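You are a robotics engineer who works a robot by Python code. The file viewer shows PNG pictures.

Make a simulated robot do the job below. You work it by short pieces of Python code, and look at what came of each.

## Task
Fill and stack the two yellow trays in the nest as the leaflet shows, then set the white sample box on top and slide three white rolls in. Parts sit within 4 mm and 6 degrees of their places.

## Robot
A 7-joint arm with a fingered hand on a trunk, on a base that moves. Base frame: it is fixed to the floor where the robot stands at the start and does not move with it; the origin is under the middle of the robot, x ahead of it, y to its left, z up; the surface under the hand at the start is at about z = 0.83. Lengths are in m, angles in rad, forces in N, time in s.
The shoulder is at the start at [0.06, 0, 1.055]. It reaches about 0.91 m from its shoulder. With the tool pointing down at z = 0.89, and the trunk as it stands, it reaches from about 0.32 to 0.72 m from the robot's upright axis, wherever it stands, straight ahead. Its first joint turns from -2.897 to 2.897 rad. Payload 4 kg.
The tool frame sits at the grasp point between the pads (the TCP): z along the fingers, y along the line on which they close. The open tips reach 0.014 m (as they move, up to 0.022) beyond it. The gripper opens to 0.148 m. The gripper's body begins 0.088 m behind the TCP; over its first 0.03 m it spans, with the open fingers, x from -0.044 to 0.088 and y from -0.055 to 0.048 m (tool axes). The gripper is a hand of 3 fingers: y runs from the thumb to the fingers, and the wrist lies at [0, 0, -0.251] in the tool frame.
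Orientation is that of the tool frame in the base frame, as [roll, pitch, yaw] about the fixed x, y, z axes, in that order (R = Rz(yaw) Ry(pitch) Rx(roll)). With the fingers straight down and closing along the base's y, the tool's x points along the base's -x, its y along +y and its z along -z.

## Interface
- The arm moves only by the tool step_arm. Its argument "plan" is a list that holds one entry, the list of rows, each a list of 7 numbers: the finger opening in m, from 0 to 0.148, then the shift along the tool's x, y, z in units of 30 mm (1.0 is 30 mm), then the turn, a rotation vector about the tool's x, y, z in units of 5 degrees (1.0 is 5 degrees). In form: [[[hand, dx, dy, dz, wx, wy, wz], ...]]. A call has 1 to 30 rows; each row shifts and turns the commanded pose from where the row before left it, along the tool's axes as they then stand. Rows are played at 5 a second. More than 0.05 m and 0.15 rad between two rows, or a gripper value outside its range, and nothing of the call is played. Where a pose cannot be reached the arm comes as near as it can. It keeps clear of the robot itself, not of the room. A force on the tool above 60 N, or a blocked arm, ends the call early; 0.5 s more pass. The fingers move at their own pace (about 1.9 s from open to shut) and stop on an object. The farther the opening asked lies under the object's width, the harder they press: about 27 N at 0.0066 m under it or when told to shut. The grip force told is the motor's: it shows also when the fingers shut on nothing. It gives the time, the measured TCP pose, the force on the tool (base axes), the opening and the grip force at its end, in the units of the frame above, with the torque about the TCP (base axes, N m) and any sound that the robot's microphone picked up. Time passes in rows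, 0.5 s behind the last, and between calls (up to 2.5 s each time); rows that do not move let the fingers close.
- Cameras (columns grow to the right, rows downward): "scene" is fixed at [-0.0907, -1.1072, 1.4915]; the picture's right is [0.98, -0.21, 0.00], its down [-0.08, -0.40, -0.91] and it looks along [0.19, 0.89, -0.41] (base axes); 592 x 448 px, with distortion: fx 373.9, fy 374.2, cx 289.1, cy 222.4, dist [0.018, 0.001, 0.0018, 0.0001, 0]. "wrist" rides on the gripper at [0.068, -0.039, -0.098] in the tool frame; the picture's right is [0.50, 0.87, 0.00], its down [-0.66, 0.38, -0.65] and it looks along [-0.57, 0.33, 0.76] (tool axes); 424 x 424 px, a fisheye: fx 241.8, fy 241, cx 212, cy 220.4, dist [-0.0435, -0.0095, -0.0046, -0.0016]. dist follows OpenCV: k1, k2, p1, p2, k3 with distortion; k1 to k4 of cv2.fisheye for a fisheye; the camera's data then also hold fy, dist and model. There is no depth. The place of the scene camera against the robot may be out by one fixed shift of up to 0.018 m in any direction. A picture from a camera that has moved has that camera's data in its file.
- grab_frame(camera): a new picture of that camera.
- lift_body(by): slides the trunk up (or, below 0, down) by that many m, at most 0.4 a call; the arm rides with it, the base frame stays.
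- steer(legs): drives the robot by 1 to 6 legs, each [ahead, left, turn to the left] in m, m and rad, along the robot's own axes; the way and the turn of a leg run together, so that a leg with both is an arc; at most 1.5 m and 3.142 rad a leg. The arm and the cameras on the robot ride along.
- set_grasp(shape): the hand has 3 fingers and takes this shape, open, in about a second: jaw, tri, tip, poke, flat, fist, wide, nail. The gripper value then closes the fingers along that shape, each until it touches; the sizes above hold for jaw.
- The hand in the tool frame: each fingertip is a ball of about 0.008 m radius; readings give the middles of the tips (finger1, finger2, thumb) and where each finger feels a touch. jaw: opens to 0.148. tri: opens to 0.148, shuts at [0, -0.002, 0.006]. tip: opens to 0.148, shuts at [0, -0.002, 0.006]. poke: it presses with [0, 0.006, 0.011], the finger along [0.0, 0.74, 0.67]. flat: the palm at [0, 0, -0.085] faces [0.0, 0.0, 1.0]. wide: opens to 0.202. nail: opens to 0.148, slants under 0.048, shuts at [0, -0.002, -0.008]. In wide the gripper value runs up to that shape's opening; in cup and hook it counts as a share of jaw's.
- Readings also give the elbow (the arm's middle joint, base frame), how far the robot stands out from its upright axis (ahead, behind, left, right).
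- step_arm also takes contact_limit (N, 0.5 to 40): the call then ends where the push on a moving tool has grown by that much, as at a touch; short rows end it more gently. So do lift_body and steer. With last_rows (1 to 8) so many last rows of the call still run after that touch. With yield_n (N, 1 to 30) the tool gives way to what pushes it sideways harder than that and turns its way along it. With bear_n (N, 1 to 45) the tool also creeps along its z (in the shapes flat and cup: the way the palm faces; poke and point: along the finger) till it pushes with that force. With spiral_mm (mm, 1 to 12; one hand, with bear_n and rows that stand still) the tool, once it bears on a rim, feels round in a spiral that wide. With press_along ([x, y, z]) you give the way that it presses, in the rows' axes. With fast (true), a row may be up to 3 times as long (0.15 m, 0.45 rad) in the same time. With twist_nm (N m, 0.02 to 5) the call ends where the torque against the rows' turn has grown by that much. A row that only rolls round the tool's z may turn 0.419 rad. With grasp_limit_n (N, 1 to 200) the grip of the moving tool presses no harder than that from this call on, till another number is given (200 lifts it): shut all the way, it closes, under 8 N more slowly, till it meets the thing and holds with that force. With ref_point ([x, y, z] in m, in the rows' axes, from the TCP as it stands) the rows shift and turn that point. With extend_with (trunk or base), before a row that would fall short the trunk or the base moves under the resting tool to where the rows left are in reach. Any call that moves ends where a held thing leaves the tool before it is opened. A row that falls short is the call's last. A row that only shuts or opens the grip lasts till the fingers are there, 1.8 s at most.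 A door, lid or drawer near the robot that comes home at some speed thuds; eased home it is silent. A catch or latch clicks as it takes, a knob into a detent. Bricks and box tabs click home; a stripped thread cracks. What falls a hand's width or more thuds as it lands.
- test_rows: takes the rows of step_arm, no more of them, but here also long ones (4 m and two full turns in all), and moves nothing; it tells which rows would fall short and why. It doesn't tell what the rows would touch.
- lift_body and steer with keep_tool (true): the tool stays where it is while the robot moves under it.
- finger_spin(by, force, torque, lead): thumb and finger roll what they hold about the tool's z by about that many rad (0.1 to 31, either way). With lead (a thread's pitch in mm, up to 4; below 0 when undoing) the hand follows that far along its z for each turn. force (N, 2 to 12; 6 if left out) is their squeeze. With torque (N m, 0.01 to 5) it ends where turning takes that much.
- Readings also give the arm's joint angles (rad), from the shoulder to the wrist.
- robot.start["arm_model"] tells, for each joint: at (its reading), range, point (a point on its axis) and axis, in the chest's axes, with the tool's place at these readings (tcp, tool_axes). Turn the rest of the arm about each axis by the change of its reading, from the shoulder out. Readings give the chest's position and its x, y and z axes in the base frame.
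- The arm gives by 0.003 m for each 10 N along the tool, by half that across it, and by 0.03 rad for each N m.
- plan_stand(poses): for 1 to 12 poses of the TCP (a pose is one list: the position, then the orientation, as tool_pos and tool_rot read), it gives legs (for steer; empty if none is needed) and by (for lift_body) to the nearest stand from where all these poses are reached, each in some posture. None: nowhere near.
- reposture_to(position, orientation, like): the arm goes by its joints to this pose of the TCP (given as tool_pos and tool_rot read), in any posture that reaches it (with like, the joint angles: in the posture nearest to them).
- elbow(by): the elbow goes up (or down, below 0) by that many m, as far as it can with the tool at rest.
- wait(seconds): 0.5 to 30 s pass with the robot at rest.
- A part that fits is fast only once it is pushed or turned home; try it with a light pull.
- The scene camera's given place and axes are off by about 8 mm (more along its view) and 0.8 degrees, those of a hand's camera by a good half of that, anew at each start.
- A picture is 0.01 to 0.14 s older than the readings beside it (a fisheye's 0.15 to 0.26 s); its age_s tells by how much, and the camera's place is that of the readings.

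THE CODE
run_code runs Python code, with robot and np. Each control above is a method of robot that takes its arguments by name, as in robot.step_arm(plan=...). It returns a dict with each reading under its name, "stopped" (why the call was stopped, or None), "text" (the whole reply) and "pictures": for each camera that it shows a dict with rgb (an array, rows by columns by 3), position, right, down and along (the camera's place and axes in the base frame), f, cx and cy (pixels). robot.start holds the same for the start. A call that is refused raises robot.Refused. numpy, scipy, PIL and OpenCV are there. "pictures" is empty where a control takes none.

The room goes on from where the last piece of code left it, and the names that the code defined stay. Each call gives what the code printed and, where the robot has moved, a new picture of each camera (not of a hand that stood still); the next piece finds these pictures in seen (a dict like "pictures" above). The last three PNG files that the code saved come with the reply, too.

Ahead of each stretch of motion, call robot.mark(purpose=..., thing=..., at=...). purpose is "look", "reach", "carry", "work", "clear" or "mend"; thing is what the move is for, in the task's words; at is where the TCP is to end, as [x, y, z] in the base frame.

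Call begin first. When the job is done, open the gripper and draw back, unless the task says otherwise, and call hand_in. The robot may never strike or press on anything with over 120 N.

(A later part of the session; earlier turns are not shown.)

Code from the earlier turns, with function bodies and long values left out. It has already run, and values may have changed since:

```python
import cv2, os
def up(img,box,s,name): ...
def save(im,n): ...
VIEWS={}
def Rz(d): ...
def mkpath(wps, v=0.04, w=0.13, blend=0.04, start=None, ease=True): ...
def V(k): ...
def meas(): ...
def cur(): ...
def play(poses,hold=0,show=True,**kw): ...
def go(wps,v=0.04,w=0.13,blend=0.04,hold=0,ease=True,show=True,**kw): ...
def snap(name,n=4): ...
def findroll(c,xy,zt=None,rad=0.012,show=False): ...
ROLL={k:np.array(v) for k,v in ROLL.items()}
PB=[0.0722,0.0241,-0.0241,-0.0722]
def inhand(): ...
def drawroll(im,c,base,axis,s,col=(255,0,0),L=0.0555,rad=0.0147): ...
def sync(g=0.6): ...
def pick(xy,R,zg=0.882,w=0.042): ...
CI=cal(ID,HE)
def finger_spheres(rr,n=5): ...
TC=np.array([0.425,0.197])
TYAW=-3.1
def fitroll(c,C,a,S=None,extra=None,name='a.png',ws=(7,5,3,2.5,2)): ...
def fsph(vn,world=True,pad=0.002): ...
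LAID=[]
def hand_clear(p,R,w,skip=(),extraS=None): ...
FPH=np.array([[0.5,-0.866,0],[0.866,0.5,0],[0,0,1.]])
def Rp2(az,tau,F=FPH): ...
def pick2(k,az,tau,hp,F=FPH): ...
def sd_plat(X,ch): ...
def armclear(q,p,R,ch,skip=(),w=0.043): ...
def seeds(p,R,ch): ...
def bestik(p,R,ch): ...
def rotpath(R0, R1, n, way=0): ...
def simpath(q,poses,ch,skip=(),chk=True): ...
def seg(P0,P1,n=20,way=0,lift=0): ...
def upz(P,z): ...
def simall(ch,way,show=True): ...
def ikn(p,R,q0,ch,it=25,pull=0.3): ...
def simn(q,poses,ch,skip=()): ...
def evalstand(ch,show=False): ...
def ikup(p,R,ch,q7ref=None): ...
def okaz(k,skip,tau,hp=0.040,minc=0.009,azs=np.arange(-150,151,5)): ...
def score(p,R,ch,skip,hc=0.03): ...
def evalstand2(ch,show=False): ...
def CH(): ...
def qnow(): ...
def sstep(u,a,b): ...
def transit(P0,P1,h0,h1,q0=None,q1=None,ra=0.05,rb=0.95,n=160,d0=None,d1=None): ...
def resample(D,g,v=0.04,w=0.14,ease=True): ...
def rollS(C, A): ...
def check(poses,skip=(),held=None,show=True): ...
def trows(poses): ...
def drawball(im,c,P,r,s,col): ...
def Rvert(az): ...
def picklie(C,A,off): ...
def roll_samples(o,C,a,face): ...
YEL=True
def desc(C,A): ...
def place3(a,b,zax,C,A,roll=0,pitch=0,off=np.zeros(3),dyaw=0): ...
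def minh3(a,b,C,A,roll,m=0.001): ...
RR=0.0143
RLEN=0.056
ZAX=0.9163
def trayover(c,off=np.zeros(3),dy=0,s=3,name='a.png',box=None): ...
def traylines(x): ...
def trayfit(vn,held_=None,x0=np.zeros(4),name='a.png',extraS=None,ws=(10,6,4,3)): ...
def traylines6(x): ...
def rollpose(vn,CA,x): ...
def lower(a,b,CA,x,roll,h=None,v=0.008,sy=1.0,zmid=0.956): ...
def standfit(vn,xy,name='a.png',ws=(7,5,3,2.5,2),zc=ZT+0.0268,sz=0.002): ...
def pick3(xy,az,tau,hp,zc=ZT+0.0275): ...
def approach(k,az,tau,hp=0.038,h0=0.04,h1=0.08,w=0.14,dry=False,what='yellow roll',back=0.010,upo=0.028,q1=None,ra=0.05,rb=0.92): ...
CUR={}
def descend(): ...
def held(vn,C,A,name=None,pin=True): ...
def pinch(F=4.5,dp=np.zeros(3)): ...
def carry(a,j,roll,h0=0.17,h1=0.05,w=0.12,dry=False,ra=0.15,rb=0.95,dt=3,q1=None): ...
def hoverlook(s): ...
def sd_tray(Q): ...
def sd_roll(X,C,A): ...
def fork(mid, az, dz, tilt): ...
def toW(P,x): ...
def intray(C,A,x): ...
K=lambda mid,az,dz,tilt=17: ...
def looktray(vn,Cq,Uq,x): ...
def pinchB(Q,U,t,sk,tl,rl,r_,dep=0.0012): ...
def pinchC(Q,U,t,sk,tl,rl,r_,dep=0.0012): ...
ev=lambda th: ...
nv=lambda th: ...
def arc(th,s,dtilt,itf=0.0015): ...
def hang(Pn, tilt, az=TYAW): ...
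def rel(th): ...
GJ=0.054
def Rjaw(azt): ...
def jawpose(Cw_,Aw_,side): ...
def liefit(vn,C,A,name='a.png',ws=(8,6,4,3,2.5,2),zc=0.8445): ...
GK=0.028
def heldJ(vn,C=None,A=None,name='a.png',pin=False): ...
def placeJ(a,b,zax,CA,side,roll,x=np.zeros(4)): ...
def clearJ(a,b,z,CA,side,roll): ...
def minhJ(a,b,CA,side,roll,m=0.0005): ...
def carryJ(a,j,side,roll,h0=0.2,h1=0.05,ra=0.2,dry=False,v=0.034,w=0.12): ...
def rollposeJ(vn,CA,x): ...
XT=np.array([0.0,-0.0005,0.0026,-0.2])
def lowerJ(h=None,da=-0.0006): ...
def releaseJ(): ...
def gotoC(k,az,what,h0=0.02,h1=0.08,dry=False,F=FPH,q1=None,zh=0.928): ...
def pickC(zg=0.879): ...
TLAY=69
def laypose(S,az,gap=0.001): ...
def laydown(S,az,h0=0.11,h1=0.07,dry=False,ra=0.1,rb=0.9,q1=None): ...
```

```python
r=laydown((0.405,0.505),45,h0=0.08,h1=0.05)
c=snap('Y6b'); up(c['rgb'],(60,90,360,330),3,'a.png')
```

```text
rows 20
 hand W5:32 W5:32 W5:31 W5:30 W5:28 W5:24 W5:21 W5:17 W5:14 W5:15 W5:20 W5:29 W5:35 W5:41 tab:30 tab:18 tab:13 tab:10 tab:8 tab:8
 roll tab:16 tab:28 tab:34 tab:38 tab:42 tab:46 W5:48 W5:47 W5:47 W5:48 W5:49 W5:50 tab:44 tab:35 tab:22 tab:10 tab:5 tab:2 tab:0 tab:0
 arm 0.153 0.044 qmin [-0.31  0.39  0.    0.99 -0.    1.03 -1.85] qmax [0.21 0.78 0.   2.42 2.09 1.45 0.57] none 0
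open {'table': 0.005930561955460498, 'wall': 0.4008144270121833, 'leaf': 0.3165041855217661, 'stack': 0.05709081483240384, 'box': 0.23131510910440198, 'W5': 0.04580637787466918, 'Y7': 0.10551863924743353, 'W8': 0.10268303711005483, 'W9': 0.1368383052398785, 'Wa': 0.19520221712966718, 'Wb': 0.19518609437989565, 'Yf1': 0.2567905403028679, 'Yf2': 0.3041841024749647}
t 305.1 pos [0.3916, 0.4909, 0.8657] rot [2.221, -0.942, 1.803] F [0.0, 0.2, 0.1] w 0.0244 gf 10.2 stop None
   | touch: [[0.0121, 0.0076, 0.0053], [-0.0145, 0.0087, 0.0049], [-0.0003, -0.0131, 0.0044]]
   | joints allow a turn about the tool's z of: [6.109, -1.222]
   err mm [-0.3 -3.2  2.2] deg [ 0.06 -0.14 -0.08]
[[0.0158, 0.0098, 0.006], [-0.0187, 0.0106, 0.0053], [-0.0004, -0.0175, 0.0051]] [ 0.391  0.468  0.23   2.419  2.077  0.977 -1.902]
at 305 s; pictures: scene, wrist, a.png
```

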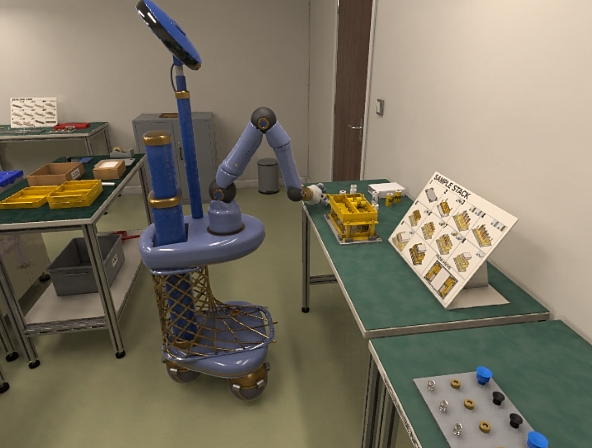

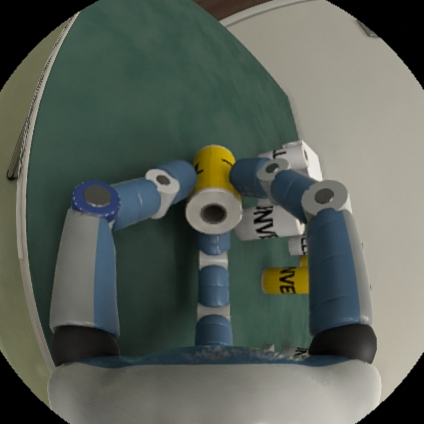

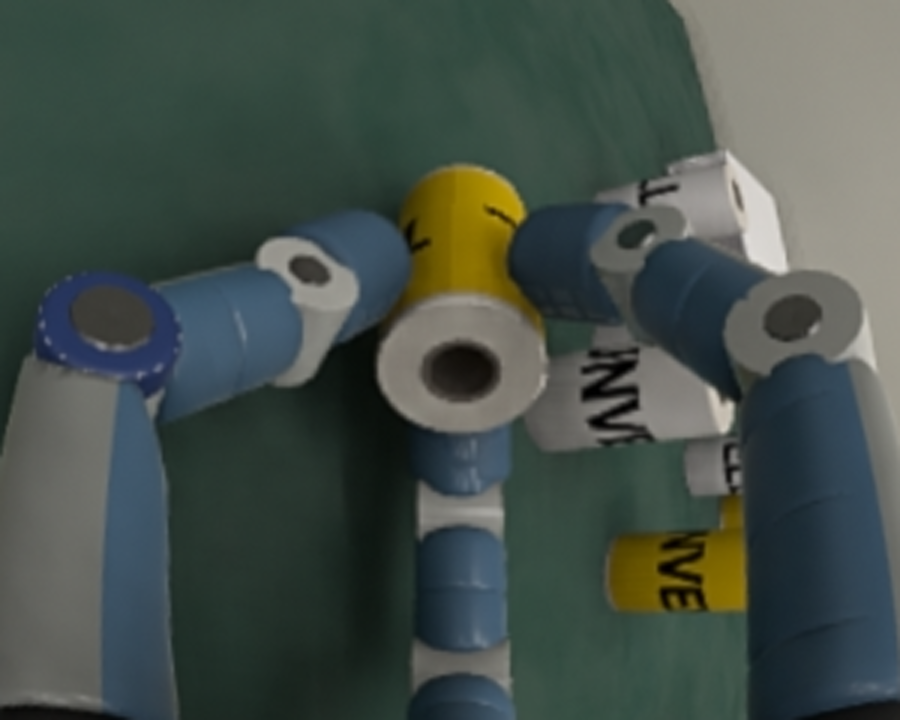

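```python
def letgo_and_hover(side,dry=False,h0=0.05,h1=0.03):
    k=CUR['k']; p,R=cur(); pm,_=meas(); dz=np.clip(0.7*(pm[2]-p[2])+0.001,0,0.004); p1=p-[0,0,dz]
    az=CUR['azl']; A=Rz(az)[:,0]; Cl=np.r_[CUR['S']+0.7*(pm-p)[:2],0.8445]; Pj=jawpose(Cl,A,side); Ph=(Pj[0]+[0,0,0.034],Pj[1])
    poses=resample(transit((p1,R),Ph,h0,h1,q0=qnow(),ra=0.08,rb=0.95),lambda u:0.042 if u<0.3 else GJ,v=0.03,w=0.14)
    rows=check(poses); dr=[float((sd_roll(p_+finger_spheres([g/2+0.008]*3,5)[:,:3]@R_.T,Cl,A)-finger_spheres([g/2+0.008]*3,5)[:,3]).min()) for p_,R_,g in poses]; print(' to roll',np.round(np.array(dr)*1000).astype(int))
    if dry: trows(poses); return
    assert min(r_[1] for r_ in rows)>0.003 and min(dr[1:])>0.002
    robot.mark(purpose='clear',thing=CUR['what'],at=[float(x) for x in p1])
    r=play([(p1,R,0.0),(p1,R,0.042)],hold=0,show=False)
    robot.mark(purpose='reach',thing=CUR['what']+' lying flat',at=[float(x) for x in Pj[0]])
    r=play(poses,hold=2); snap(k+'q'); CUR['side']=side; CUR['L']=liefit(k+'q',Cl,A); print('moved',np.round((CUR['L'][0]-Cl)*1000,1),qnow())
letgo_and_hover(1,dry=True); letgo_and_hover(1)
```

```text
rows 17
 hand tab:16 tab:23 tab:26 sta:19 sta:17 tab:26 tab:28 tab:29 tab:31 tab:34 tab:37 W5:36 W5:32 W5:28 W5:24 W5:20 W5:19
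 arm 0.157 0.031 qmin [-0.24  0.44  0.    1.45 -0.    1.05 -1.78] qmax [0.25 0.59 0.   2.4  2.03 1.34 1.03] none 0
 to roll [ 5  7  8  9  9  9  9 11 14 17 20 23 26 27 26 25 22]
test: every row is in reach
fingertips at the last pose, as now bent (base frame): [[0.429, 0.499, 0.88], [0.405, 0.472, 0.881], [0.398, 0.506, 0.881]]
rows 17
 hand tab:16 tab:23 tab:26 sta:19 sta:17 tab:26 tab:28 tab:29 tab:31 tab:34 tab:37 W5:36 W5:32 W5:28 W5:24 W5:20 W5:19
 arm 0.157 0.031 qmin [-0.24  0.44  0.    1.45 -0.    1.05 -1.78] qmax [0.25 0.59 0.   2.4  2.03 1.34 1.03] none 0
 to roll [ 5  7  8  9  9  9  9 11 14 17 20 23 26 27 26 25 22]
t 310.5 pos [0.411, 0.4937, 0.8865] rot [-3.141, -0.004, 0.786] F [0.8, -0.4, -0.6] w 0.0545 gf 0.0 stop None
   | mean force: [0.63, -0.12, 0.35]
   | joints allow a turn about the tool's z of: [2.618, -4.712]
   err mm [ 0.1 -2.   2.2] deg [ 0.19 -0.14  0.03]
fit n 116 inl 95 med 0.34
fit n 115 inl 108 med 0.29
Y6q lying at [0.3983 0.5    0.8397] az 43.3
moved [-6.5 -2.8 -4.8] [-0.391  0.499 -0.229  1.548  0.126  1.107  0.927]
at 311 s; pictures: scene, wrist, a.png
```

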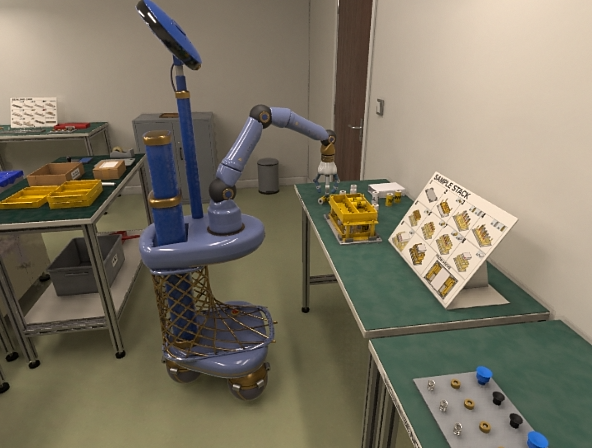

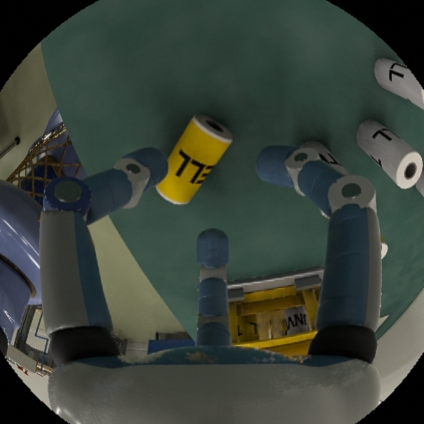

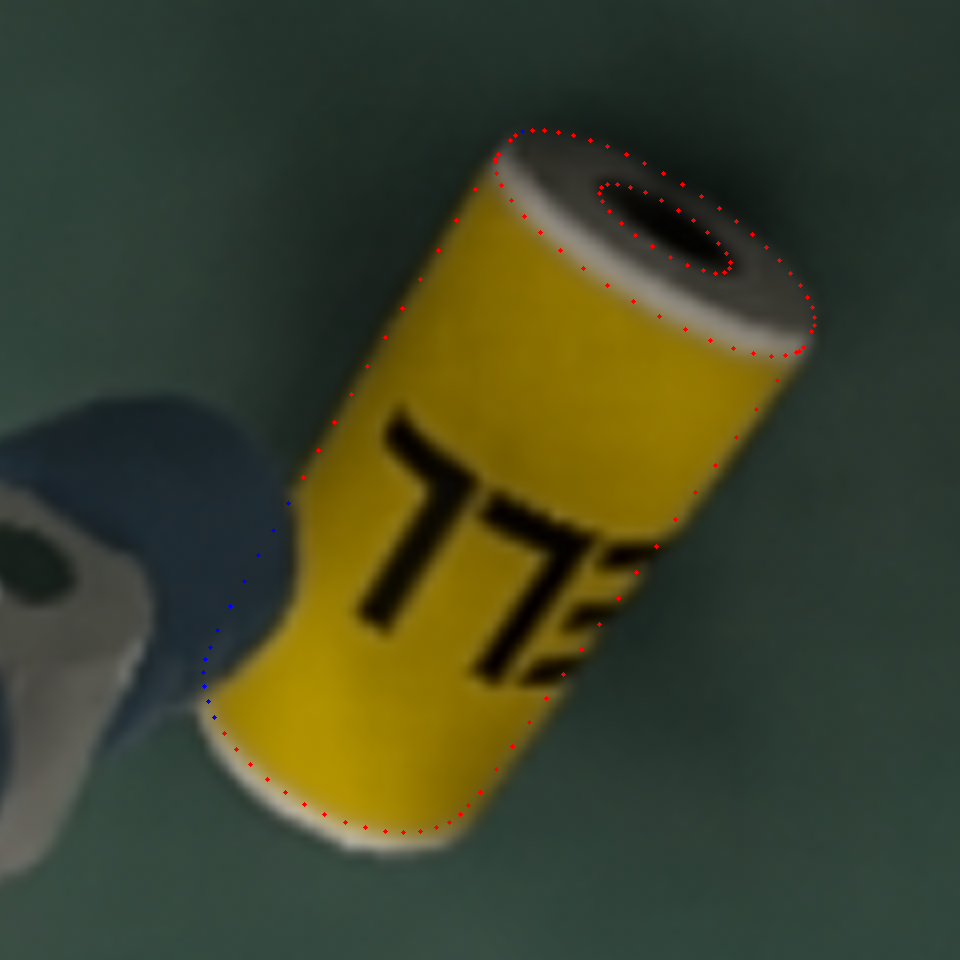

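```python
def redcam(c):
    c=dict(c); c['rgb']=np.repeat(c['rgb'][...,:1],3,2); return c
def liefit(vn,C,A,name='a.png',ws=(9,7,5,4,3,2.5,2),zc=0.8445):
    global YEL; y=YEL; YEL=False
    for w_ in(ws,(3,2)):
        C,A=fitroll(redcam(V(vn)),C,A,fsph(vn),lambda C,a:np.array([(C[2]-zc)/0.0008,a[2]/0.008]),name=name,ws=w_)
    YEL=y; print(vn,'lying at',np.round(C,4),'az %.1f'%np.degrees(np.arctan2(A[1],A[0]))); return C,A
liefit('Y3q',np.array([0.3645,0.4273,0.8445]),Rz(0)[:,0],'b.png')
CUR['L']=liefit('Y6q',np.array([0.403,0.502,0.8445]),Rz(44)[:,0])
```

```text
fit n 120 inl 118 med 0.23
fit n 120 inl 118 med 0.22
Y3q lying at [0.3654 0.428  0.8448] az -1.8
fit n 107 inl 103 med 0.24
fit n 107 inl 102 med 0.23
Y6q lying at [0.3987 0.5012 0.844 ] az 43.4
at 311 s; pictures: b.png, a.png
```

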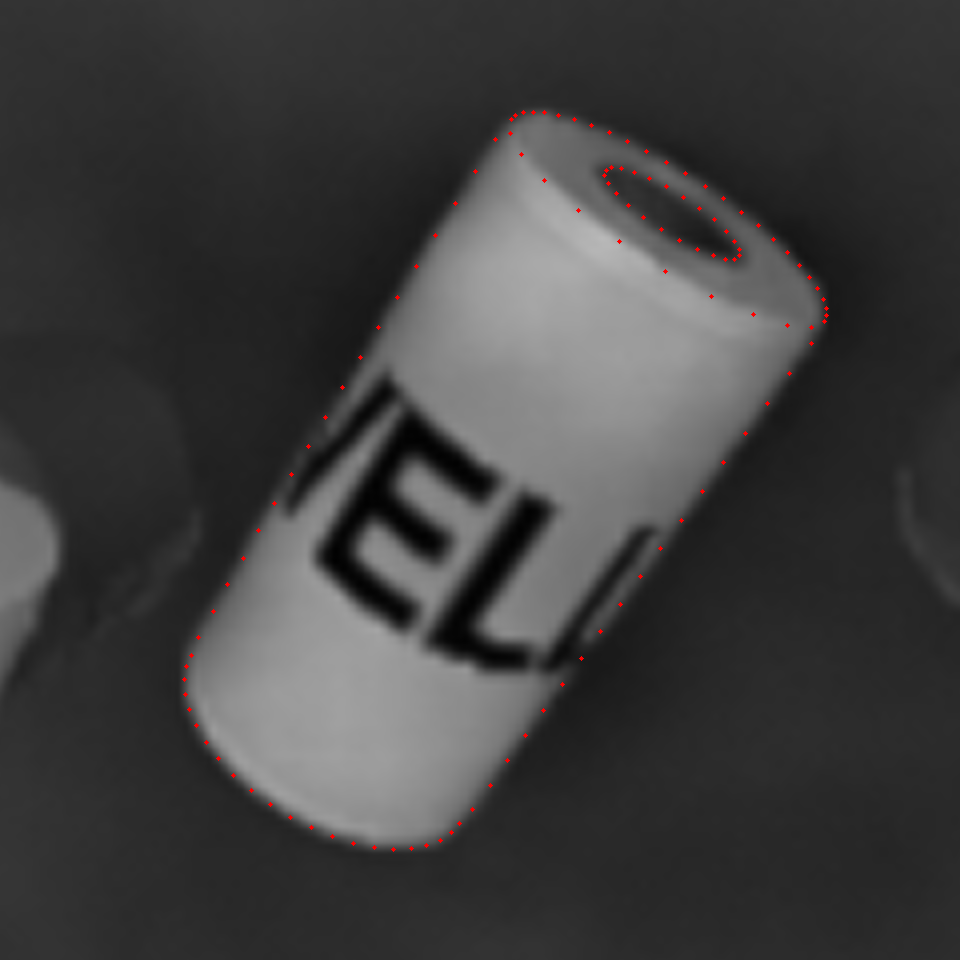

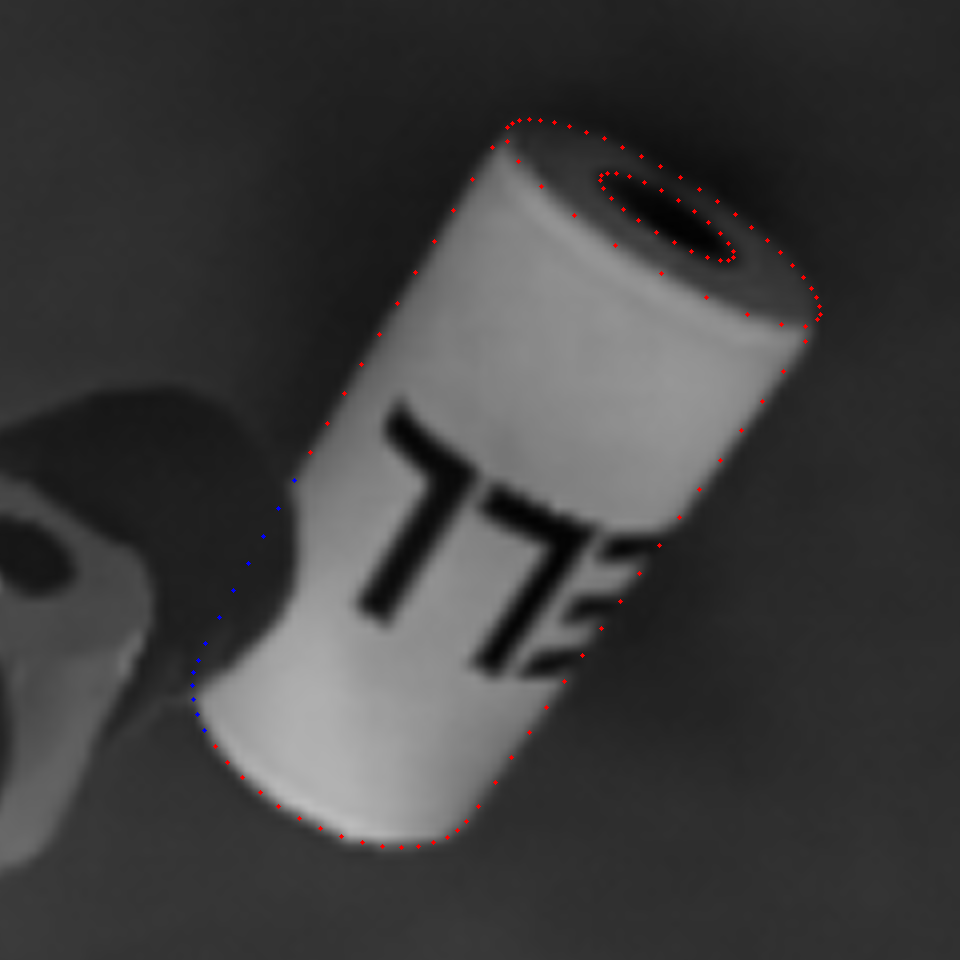

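```python
def gripJ():
    k=CUR['k']; Cl,Al=CUR['L']; sync(0.9); Pj=jawpose(Cl,Al,CUR['side'])
    ps=mkpath([(Pj[0]+[0,0,0.02],Pj[1],None),(Pj[0],Pj[1],None)],v=0.012,blend=0.006)+[(Pj[0],Pj[1],GK)]
    r=play(ps,hold=3,grasp_limit_n=6); print(r['fingertips'])
    snap(k+'r'); global YEL; y=YEL; YEL=False; v=VIEWS[k+'r']; c=redcam(dict(CI,rgb=v['rgb'])); S=finger_spheres(np.hypot(*v['tips'][:,:2].T),10)
    C,A=np.array([0.001,-0.0075,0.0045]),np.array([1.,0,0])
    for ws in((7,5,4,3,2),(3,2)): C,A=fitroll(c,C,A,S,lambda C,a:np.array([(C[2]-0.0045)/0.0015,a[2]/0.03]),name='a.png',ws=ws)
    YEL=y; print('in hand',np.round(C*1000,1),'yaw %.1f tilt %.1f'%(np.degrees(np.arctan2(A[1],A[0])),np.degrees(np.arcsin(A[2])))); CUR['CA']=(C,A)
    return 0.032<r['gripper_width']<0.041 and r['grasp_force']>4 and '-,' not in r['text'].split('touch:')[1].split('\n')[0].replace('-0','0')
ok=gripJ(); print(ok)
carryJ(0.032,3,1,30,dry=True,h0=0.17,h1=0.06)
```

```text
t 313.5 pos [0.404, 0.4925, 0.8497] rot [3.138, 0.003, 0.753] F [0.1, -0.7, -0.2] w 0.0351 gf 6.7 stop None
   | mean force: [0.17, 0.11, -0.08]
   | touch: [[0.0158, 0.0071, 0.0043], [-0.0173, 0.0065, 0.0038], [-0.0003, -0.0223, 0.0057]]
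   | joints allow a turn about the tool's z of: [2.618, -4.887]
   err mm [-0.6 -1.5 -0.1] deg [-0.27 -0.02 -0.24]
[[0.0155, 0.0108, 0.004], [-0.0157, 0.0122, 0.0034], [0.0, -0.0272, 0.0064]]
fit n 109 inl 105 med 0.24
fit n 108 inl 105 med 0.24
in hand [ 1.6 -8.2  5. ] yaw -0.3 tilt 0.2
True
rows 16
 hand W5:18 W5:23 W5:32 W5:53 sta:73 sta:56 sta:43 sta:45 sta:45 sta:44 sta:49 sta:47 sta:44 sta:39 sta:28 sta:24
 roll tab:16 W5:41 W5:43 W5:55 W5:73 sta:71 sta:51 sta:40 sta:41 sta:45 sta:48 sta:50 sta:44 sta:28 sta:15 sta:8
 arm 0.212 0.203 qmin [-0.24  0.4   0.    1.17 -0.54  1.04  0.97] qmax [ 0.25  0.61  0.    1.6  -0.    1.36  1.52] none 0
test: every row is in reach
fingertips at the last pose, as now bent (base frame): [[0.466, 0.106, 0.977], [0.434, 0.107, 0.978], [0.452, 0.138, 0.956]]
at 314 s; pictures: scene, wrist, a.png
```

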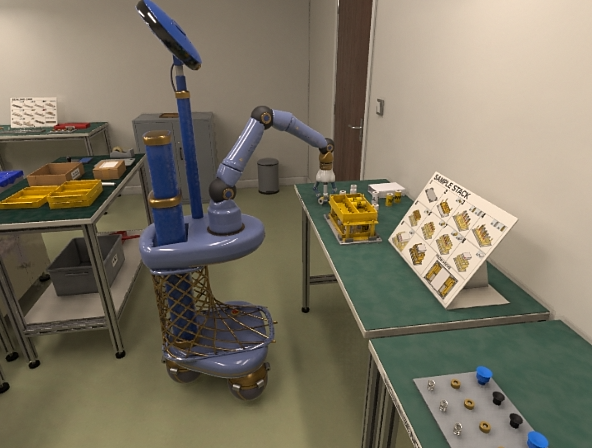

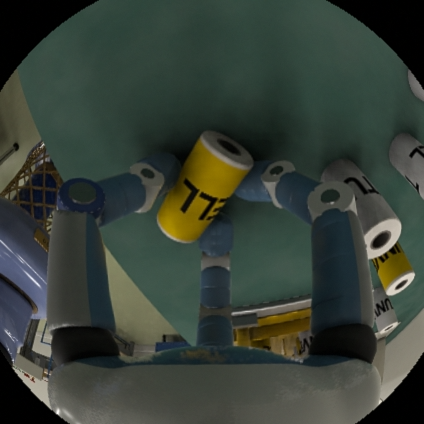

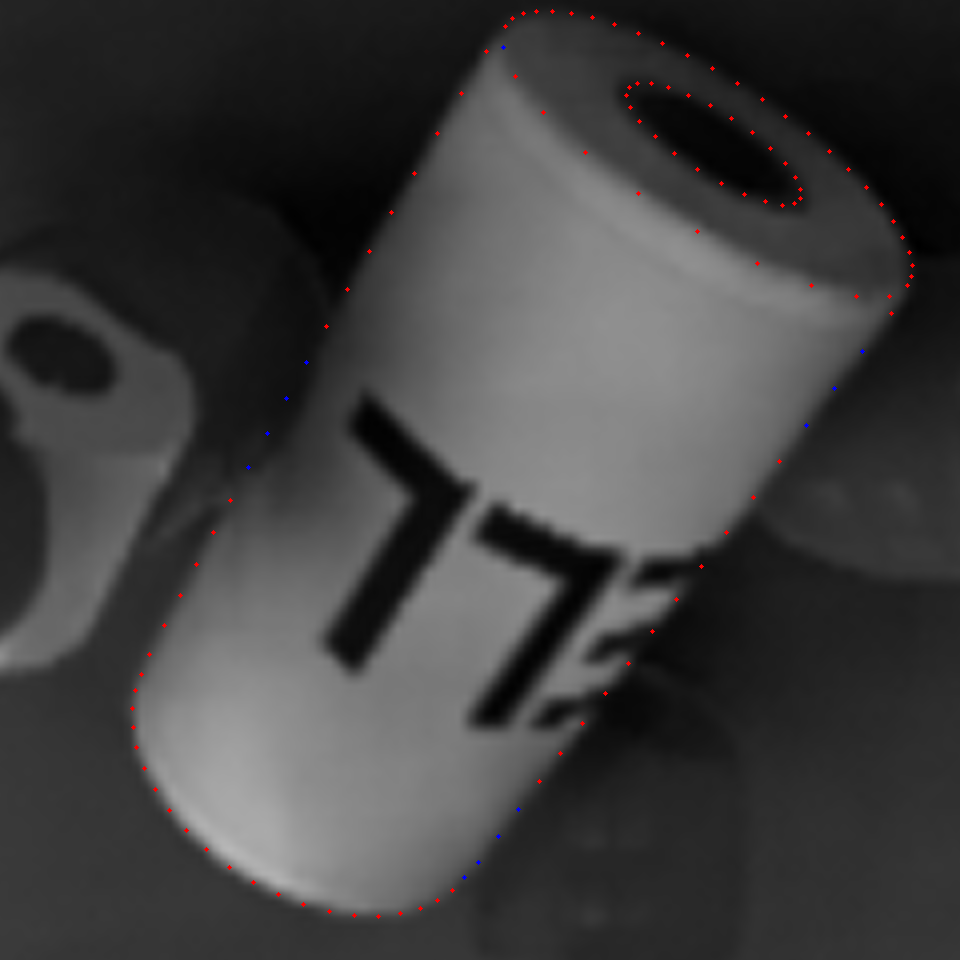

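```python
CA0=CUR['CA']; carryJ(0.032,3,1,30,h0=0.17,h1=0.06); print(CA0)
```

```text
rows 16
 hand W5:18 W5:23 W5:32 W5:53 sta:73 sta:56 sta:43 sta:45 sta:45 sta:44 sta:49 sta:47 sta:44 sta:39 sta:28 sta:24
 roll tab:16 W5:41 W5:43 W5:55 W5:73 sta:71 sta:51 sta:40 sta:41 sta:45 sta:48 sta:50 sta:44 sta:28 sta:15 sta:8
 arm 0.212 0.203 qmin [-0.24  0.4   0.    1.17 -0.54  1.04  0.97] qmax [ 0.25  0.61  0.    1.6  -0.    1.36  1.52] none 0
t 317.2 pos [0.4503, 0.1174, 0.9752] rot [2.614, -0.002, -0.063] F [0.6, -0.7, -0.9] w 0.0347 gf 5.5 stop None
   | mean force: [0.36, 0.25, -0.91]
   | touch: [[0.0153, 0.0067, 0.0044], [-0.0159, 0.0072, 0.0033], [-0.0005, -0.0206, 0.006]]
   | joints allow a turn about the tool's z of: [2.269, -4.538]
   err mm [-0.6 -0.7  1.1] deg [-0.22  0.23 -0.15]
[[0.0159, 0.012, 0.0037], [-0.0157, 0.0122, 0.0034], [0.0, -0.0272, 0.0064]] [-0.091  0.672 -0.614  1.182 -0.14   1.213  1.299]
fit n 113 inl 100 med 0.21
fit n 113 inl 94 med 0.24
Y6s in hand [ 1.7 -8.4  4.6] yaw 0.3 tilt -2.5
tray [0.7 0.9 1.4] -0.49 sd [0.2 0.9 0.3] n 37 inl 28 med 0.26
roll in tray: a 31.3 b -73.9 above seat 49.2 | yaw 1.0 pitch 2.5
(array([ 0.0016, -0.0082,  0.005 ]), array([ 1.    , -0.0052,  0.0036]))
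at 317 s; pictures: scene, wrist, b.png, a.png
```

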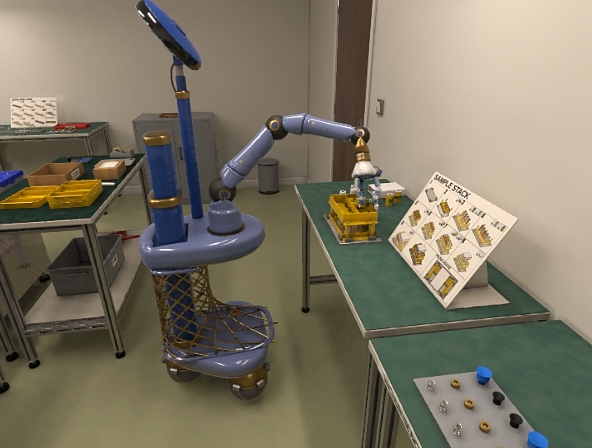

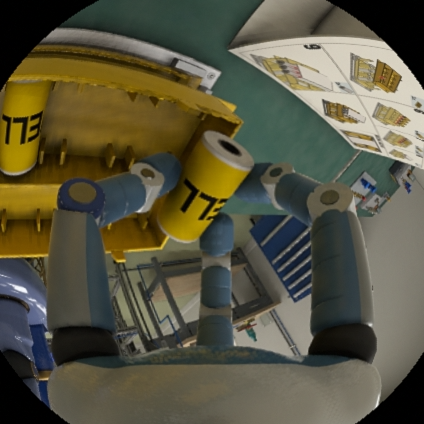

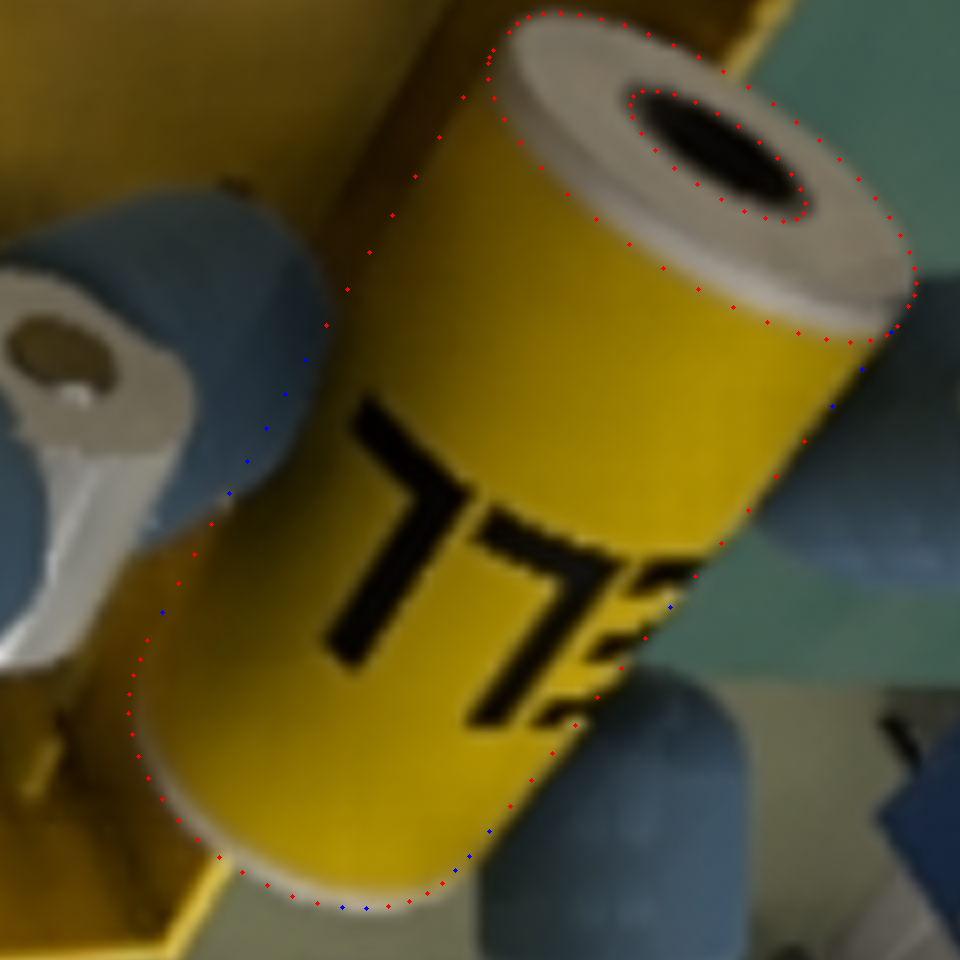

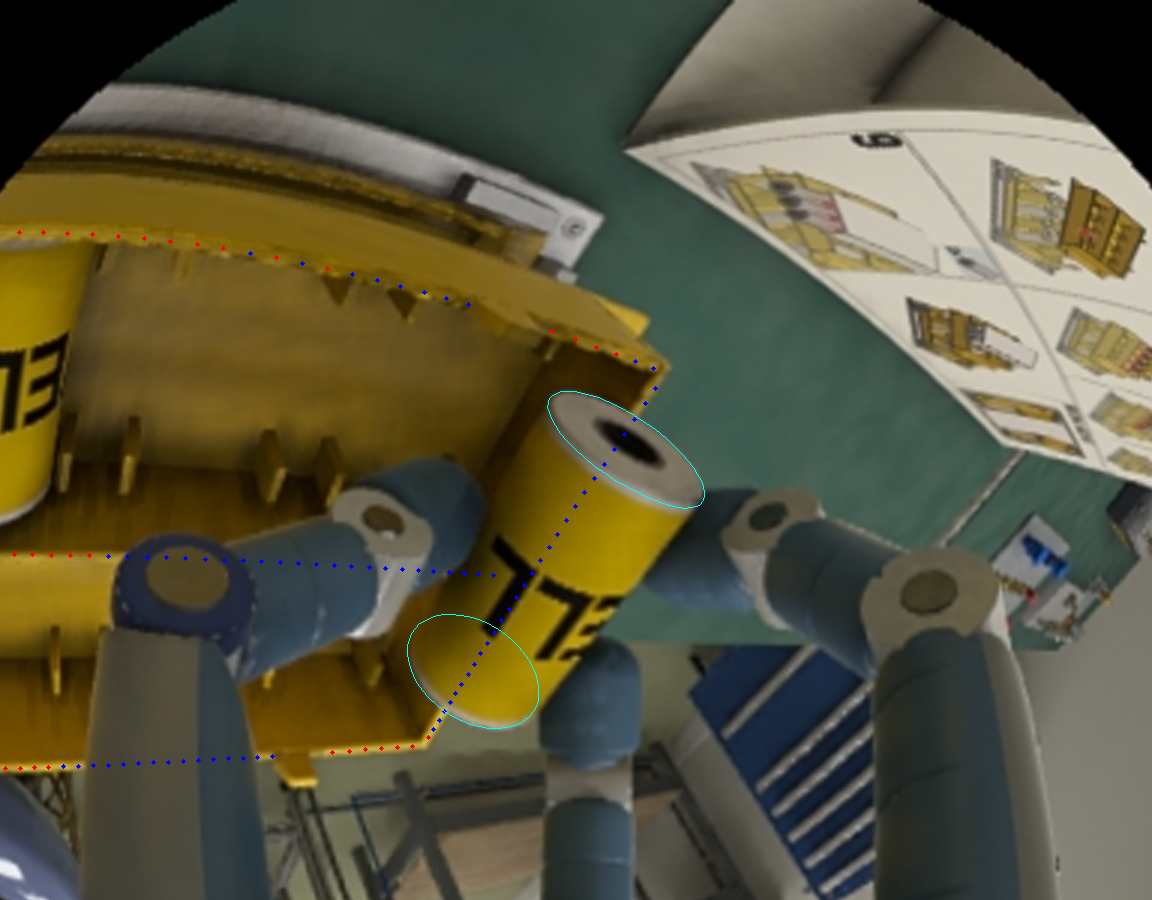

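```python
CUR['CA']=CA0; CUR['x']=0.7*CUR['x']+0.3*XT; r=lowerJ()
```

```text
release over seat 18.5
t 319.2 pos [0.4512, 0.118, 0.9442] rot [2.614, -0.002, -0.063] F [-0.4, -0.5, 0.7] w 0.0347 gf 5.7 stop None
   | mean force: [-0.03, 0.04, -0.13]
   | touch: [[0.0152, 0.0076, 0.0039], [-0.0164, 0.0068, 0.0041], [0.0003, -0.0216, 0.0058]]
   | joints allow a turn about the tool's z of: [2.269, -4.712]
   err mm [-0.5 -1.  -0.8] deg [-0.23  0.05  0.05]
tray [1.2 0.6 2. ] -0.63 sd [0.2 0.5 0.2] n 44 inl 38 med 0.47
roll in tray: a 31.7 b -73.2 above seat 17.4 | yaw 0.3 pitch -0.0
at 319 s; pictures: scene, wrist, a.png
```

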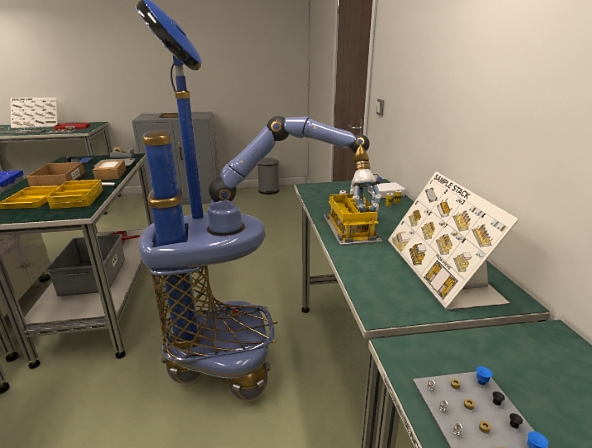

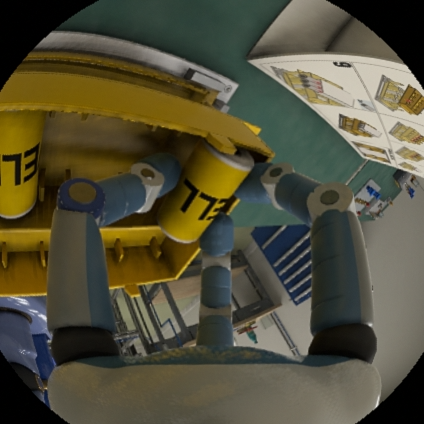

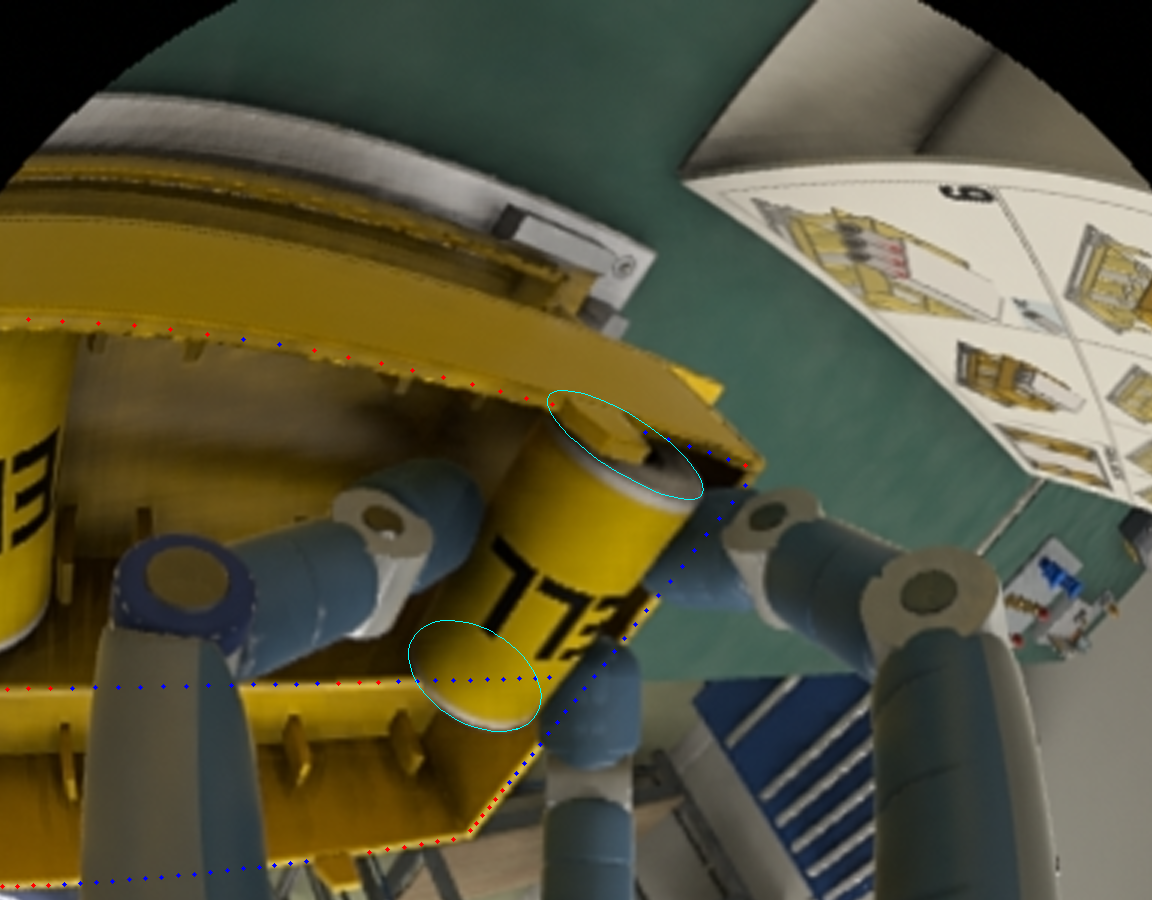

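```python
releaseJ(); print(qnow()); gotoC('Y7',45,'yellow roll',dry=True,h0=0.04,h1=0.09)
```

```text
tray [2.5 1.7 4.5] -0.5 sd [0.2 0.3 0.2] n 82 inl 79 med 0.24
[-0.099  0.67  -0.613  1.15  -0.14   1.25   1.3  ]
rows 13
 hand sta:37 sta:48 sta:52 sta:52 sta:49 sta:49 sta:47 sta:46 sta:45 sta:47 Y7:61 Y7:41 Y7:31
 arm 0.201 0.231 qmin [-0.05  0.6   0.    0.78 -0.5   1.34  0.31] qmax [ 0.24  0.82  0.    1.12 -0.    1.58  1.42] none 0
test: every row is in reach
fingertips at the last pose, as now bent (base frame): [[0.546, 0.431, 0.922], [0.532, 0.379, 0.922], [0.493, 0.417, 0.922]]
at 322 s; pictures: scene, wrist, c.png
```

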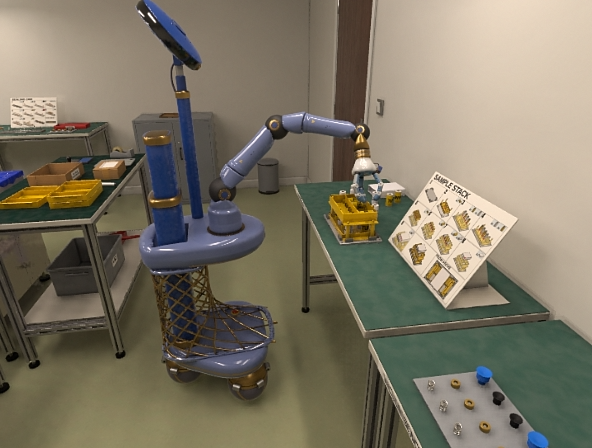

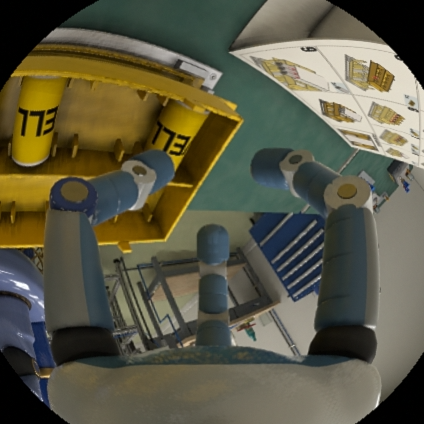

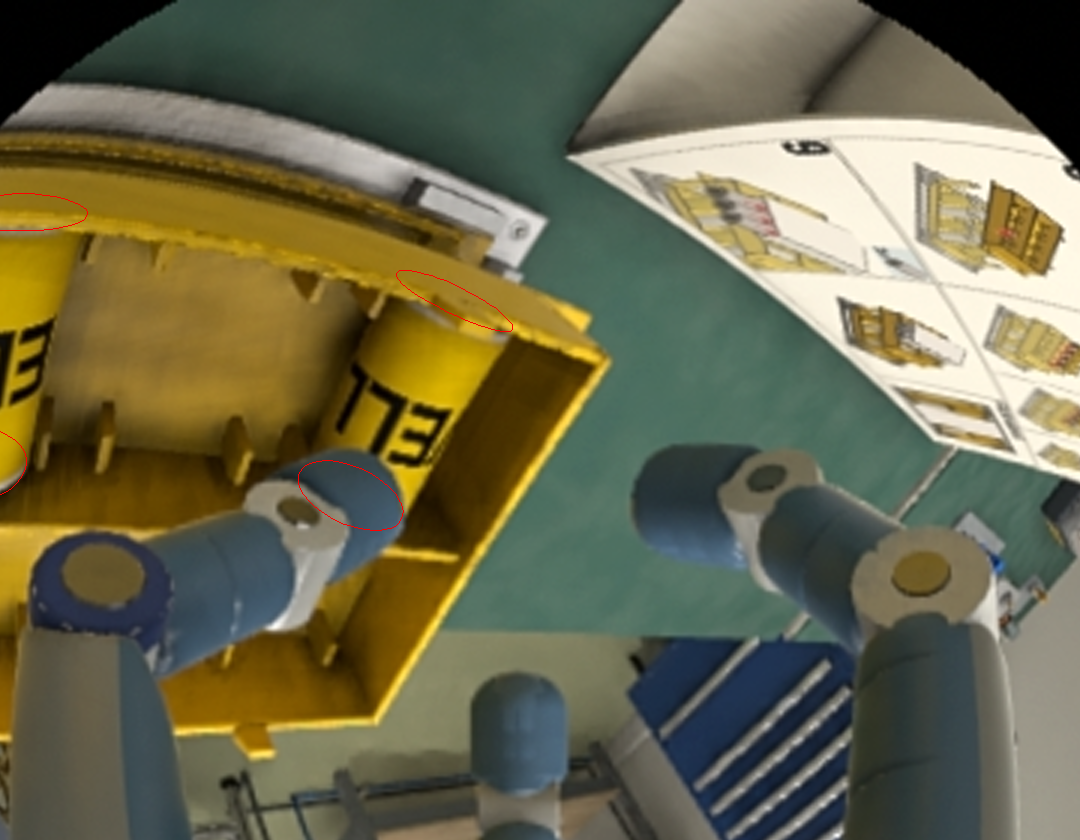

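```python
import inspect
YEL=True
gotoC('Y7',45,'yellow roll',h0=0.04,h1=0.09)
```

```text
rows 13
 hand sta:37 sta:48 sta:52 sta:52 sta:49 sta:49 sta:47 sta:46 sta:45 sta:47 Y7:61 Y7:41 Y7:31
 arm 0.201 0.231 qmin [-0.05  0.6   0.    0.78 -0.5   1.34  0.31] qmax [ 0.24  0.82  0.    1.12 -0.    1.58  1.42] none 0
t 325.2 pos [0.525, 0.4078, 0.927] rot [3.137, -0.001, 1.309] F [-0.4, 0.2, -0.6] w 0.0431 gf 0.1 stop None
   | mean force: [0.32, -0.53, -0.36]
   | joints allow a turn about the tool's z of: [2.967, -3.491]
   err mm [ 1.5 -0.4 -1. ] deg [-0.01 -0.27 -0.  ]
hole [0.5265 0.4085] [3.  0.3] (115.0, 12.9, 48) [-0.096  0.819 -0.113  0.857  0.082  1.468  0.279]
fit n 128 inl 123 med 0.23
Y7a roll at [0.5269 0.4072 0.8566] shift [ 0.4 -1.3]
at 325 s; pictures: scene, wrist, a.png
```

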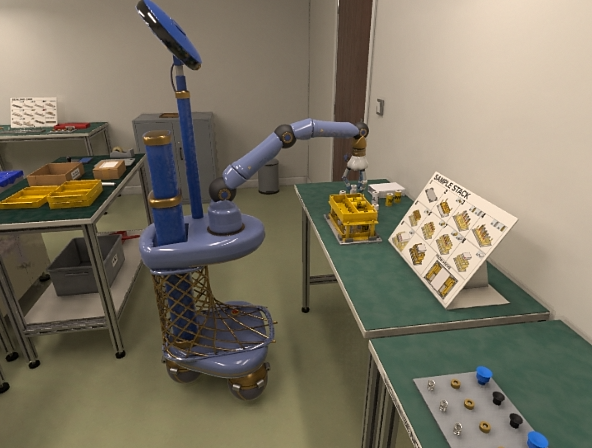

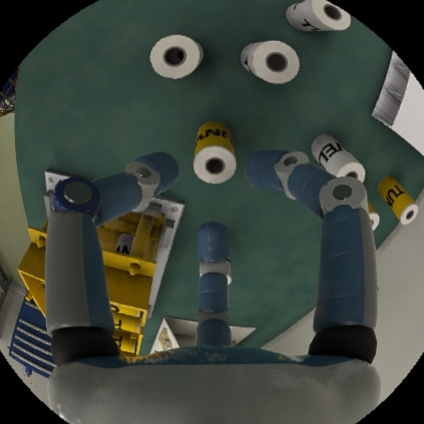

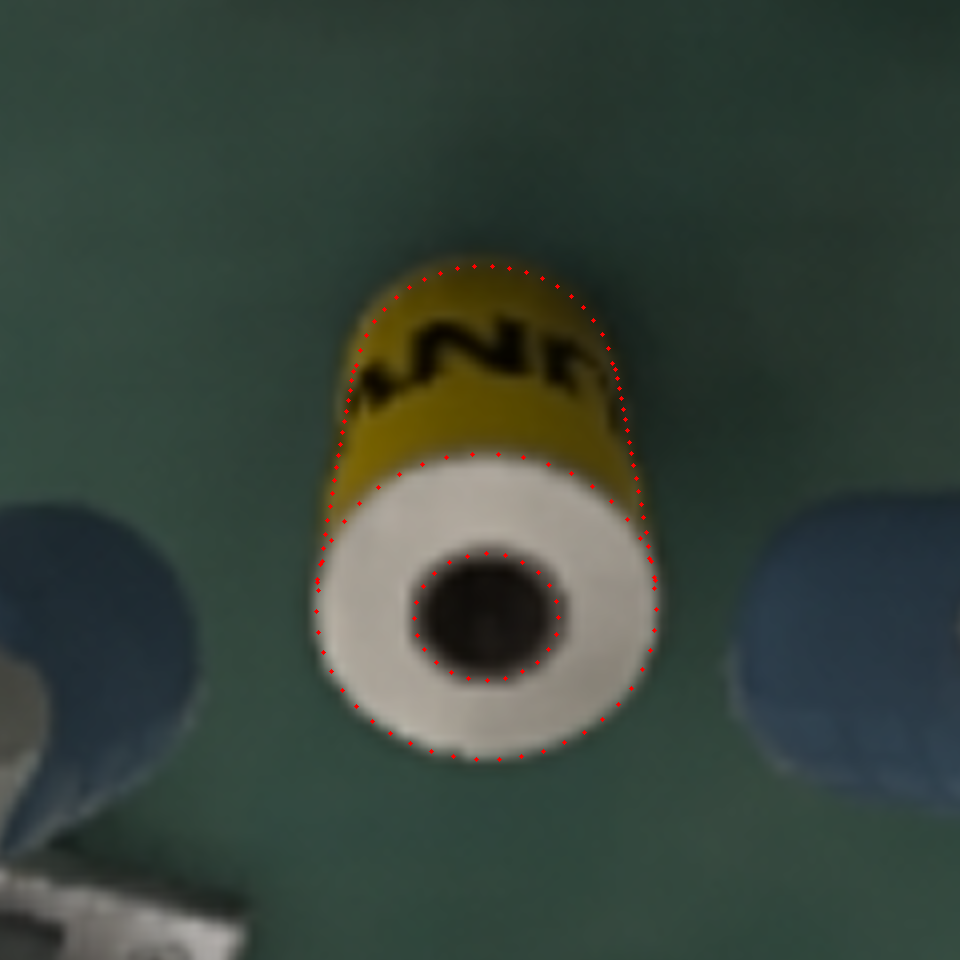

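```python
ok=pickC()
if ok: laydown((0.405,0.505),45,h0=0.08,h1=0.05,dry=True)
```

```text
t 328.1 pos [0.5236, 0.4104, 0.8787] rot [3.137, -0.001, 1.309] F [-0.7, -0.2, -0.2] w 0.027 gf 9.6 stop None
   | mean force: [0.33, 0.14, 0.14]
   | touch: [[0.0121, 0.0077, 0.0067], [-0.0124, 0.0083, 0.0047], [0.0, -0.0136, 0.005]]
   | joints allow a turn about the tool's z of: [2.967, -3.491]
   err mm [-1.7  2.1  0.1] deg [-0.01 -0.27 -0.  ]
held True [-0.0001  0.0006  0.    ]
roll centre in hand [-0.1  0.6 21.3]
rows 20
 hand W8:34 W8:33 W8:34 W5:36 W5:35 W5:37 W5:29 W5:21 W5:15 W5:12 W5:13 sta:15 W5:26 W5:37 tab:28 tab:17 tab:12 tab:9 tab:7 tab:7
 roll tab:16 tab:28 W5:23 W5:10 W5:0 W5:0 W5:-4 W5:-1 W5:1 W5:11 W5:18 W5:25 W5:31 tab:35 tab:22 tab:10 tab:5 tab:2 tab:0 tab:0
 arm 0.153 0.032 qmin [-0.05  0.4   0.    0.89 -0.    1.03 -1.86] qmax [0.29 0.83 0.   2.42 2.09 1.53 0.32] none 0
open {'table': 0.004326065290284129, 'wall': 0.4001184015360929, 'leaf': 0.31585449254582026, 'stack': 0.056164695077002204, 'box': 0.2306875006949857, 'W5': 0.04517143028465549, 'W8': 0.10211279049456234, 'W9': 0.13630405029212406, 'Wa': 0.19425658002195795, 'Wb': 0.19440910761857214, 'Yf1': 0.2559681736977337, 'Yf2': 0.3034296829138412}
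test: every row is in reach
fingertips at the last pose, as now bent (base frame): [[0.4, 0.503, 0.879], [0.404, 0.482, 0.851], [0.38, 0.507, 0.852]]
at 328 s; pictures: scene, wrist
```

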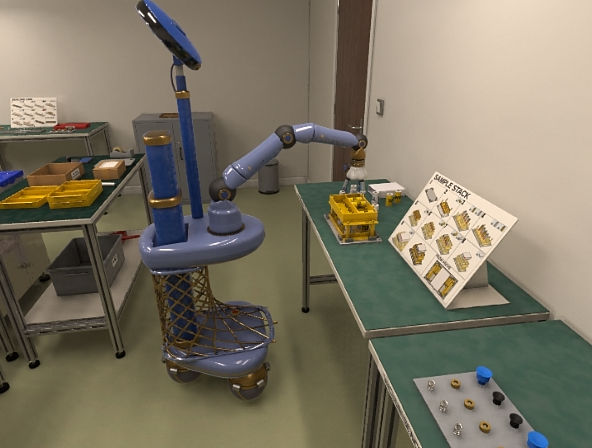

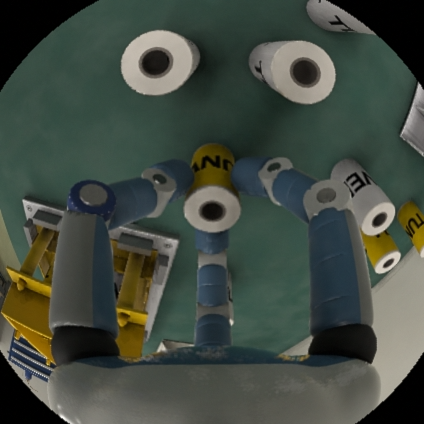

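```python
laydown((0.405,0.505),45,h0=0.13,h1=0.08,dry=True)
```

```text
rows 21
 hand W8:35 W8:41 W8:48 W8:55 W5:60 W5:60 W5:54 W5:48 W5:43 W5:39 W5:36 W5:33 W5:32 W5:34 W5:40 tab:28 tab:17 tab:12 tab:9 tab:7 tab:7
 roll tab:16 W5:41 W5:29 W5:22 W5:24 W5:24 W5:23 W5:25 W5:27 W5:30 W5:34 W5:36 W5:37 W5:38 W5:39 tab:22 tab:10 tab:5 tab:2 tab:0 tab:0
 arm 0.153 0.054 qmin [-0.05  0.36  0.    0.82 -0.    1.03 -1.86] qmax [0.29 0.83 0.   2.42 2.09 1.61 0.31] none 0
open {'table': 0.004326065290284129, 'wall': 0.4001184015360929, 'leaf': 0.31585449254582026, 'stack': 0.056164695077002204, 'box': 0.2306875006949857, 'W5': 0.04517143028465549, 'W8': 0.10211279049456234, 'W9': 0.13630405029212406, 'Wa': 0.19425658002195795, 'Wb': 0.19440910761857214, 'Yf1': 0.2559681736977337, 'Yf2': 0.3034296829138412}
test: every row is in reach
fingertips at the last pose, as now bent (base frame): [[0.4, 0.503, 0.879], [0.404, 0.482, 0.851], [0.38, 0.506, 0.852]]
at 328 s; pictures: scene, wrist
```

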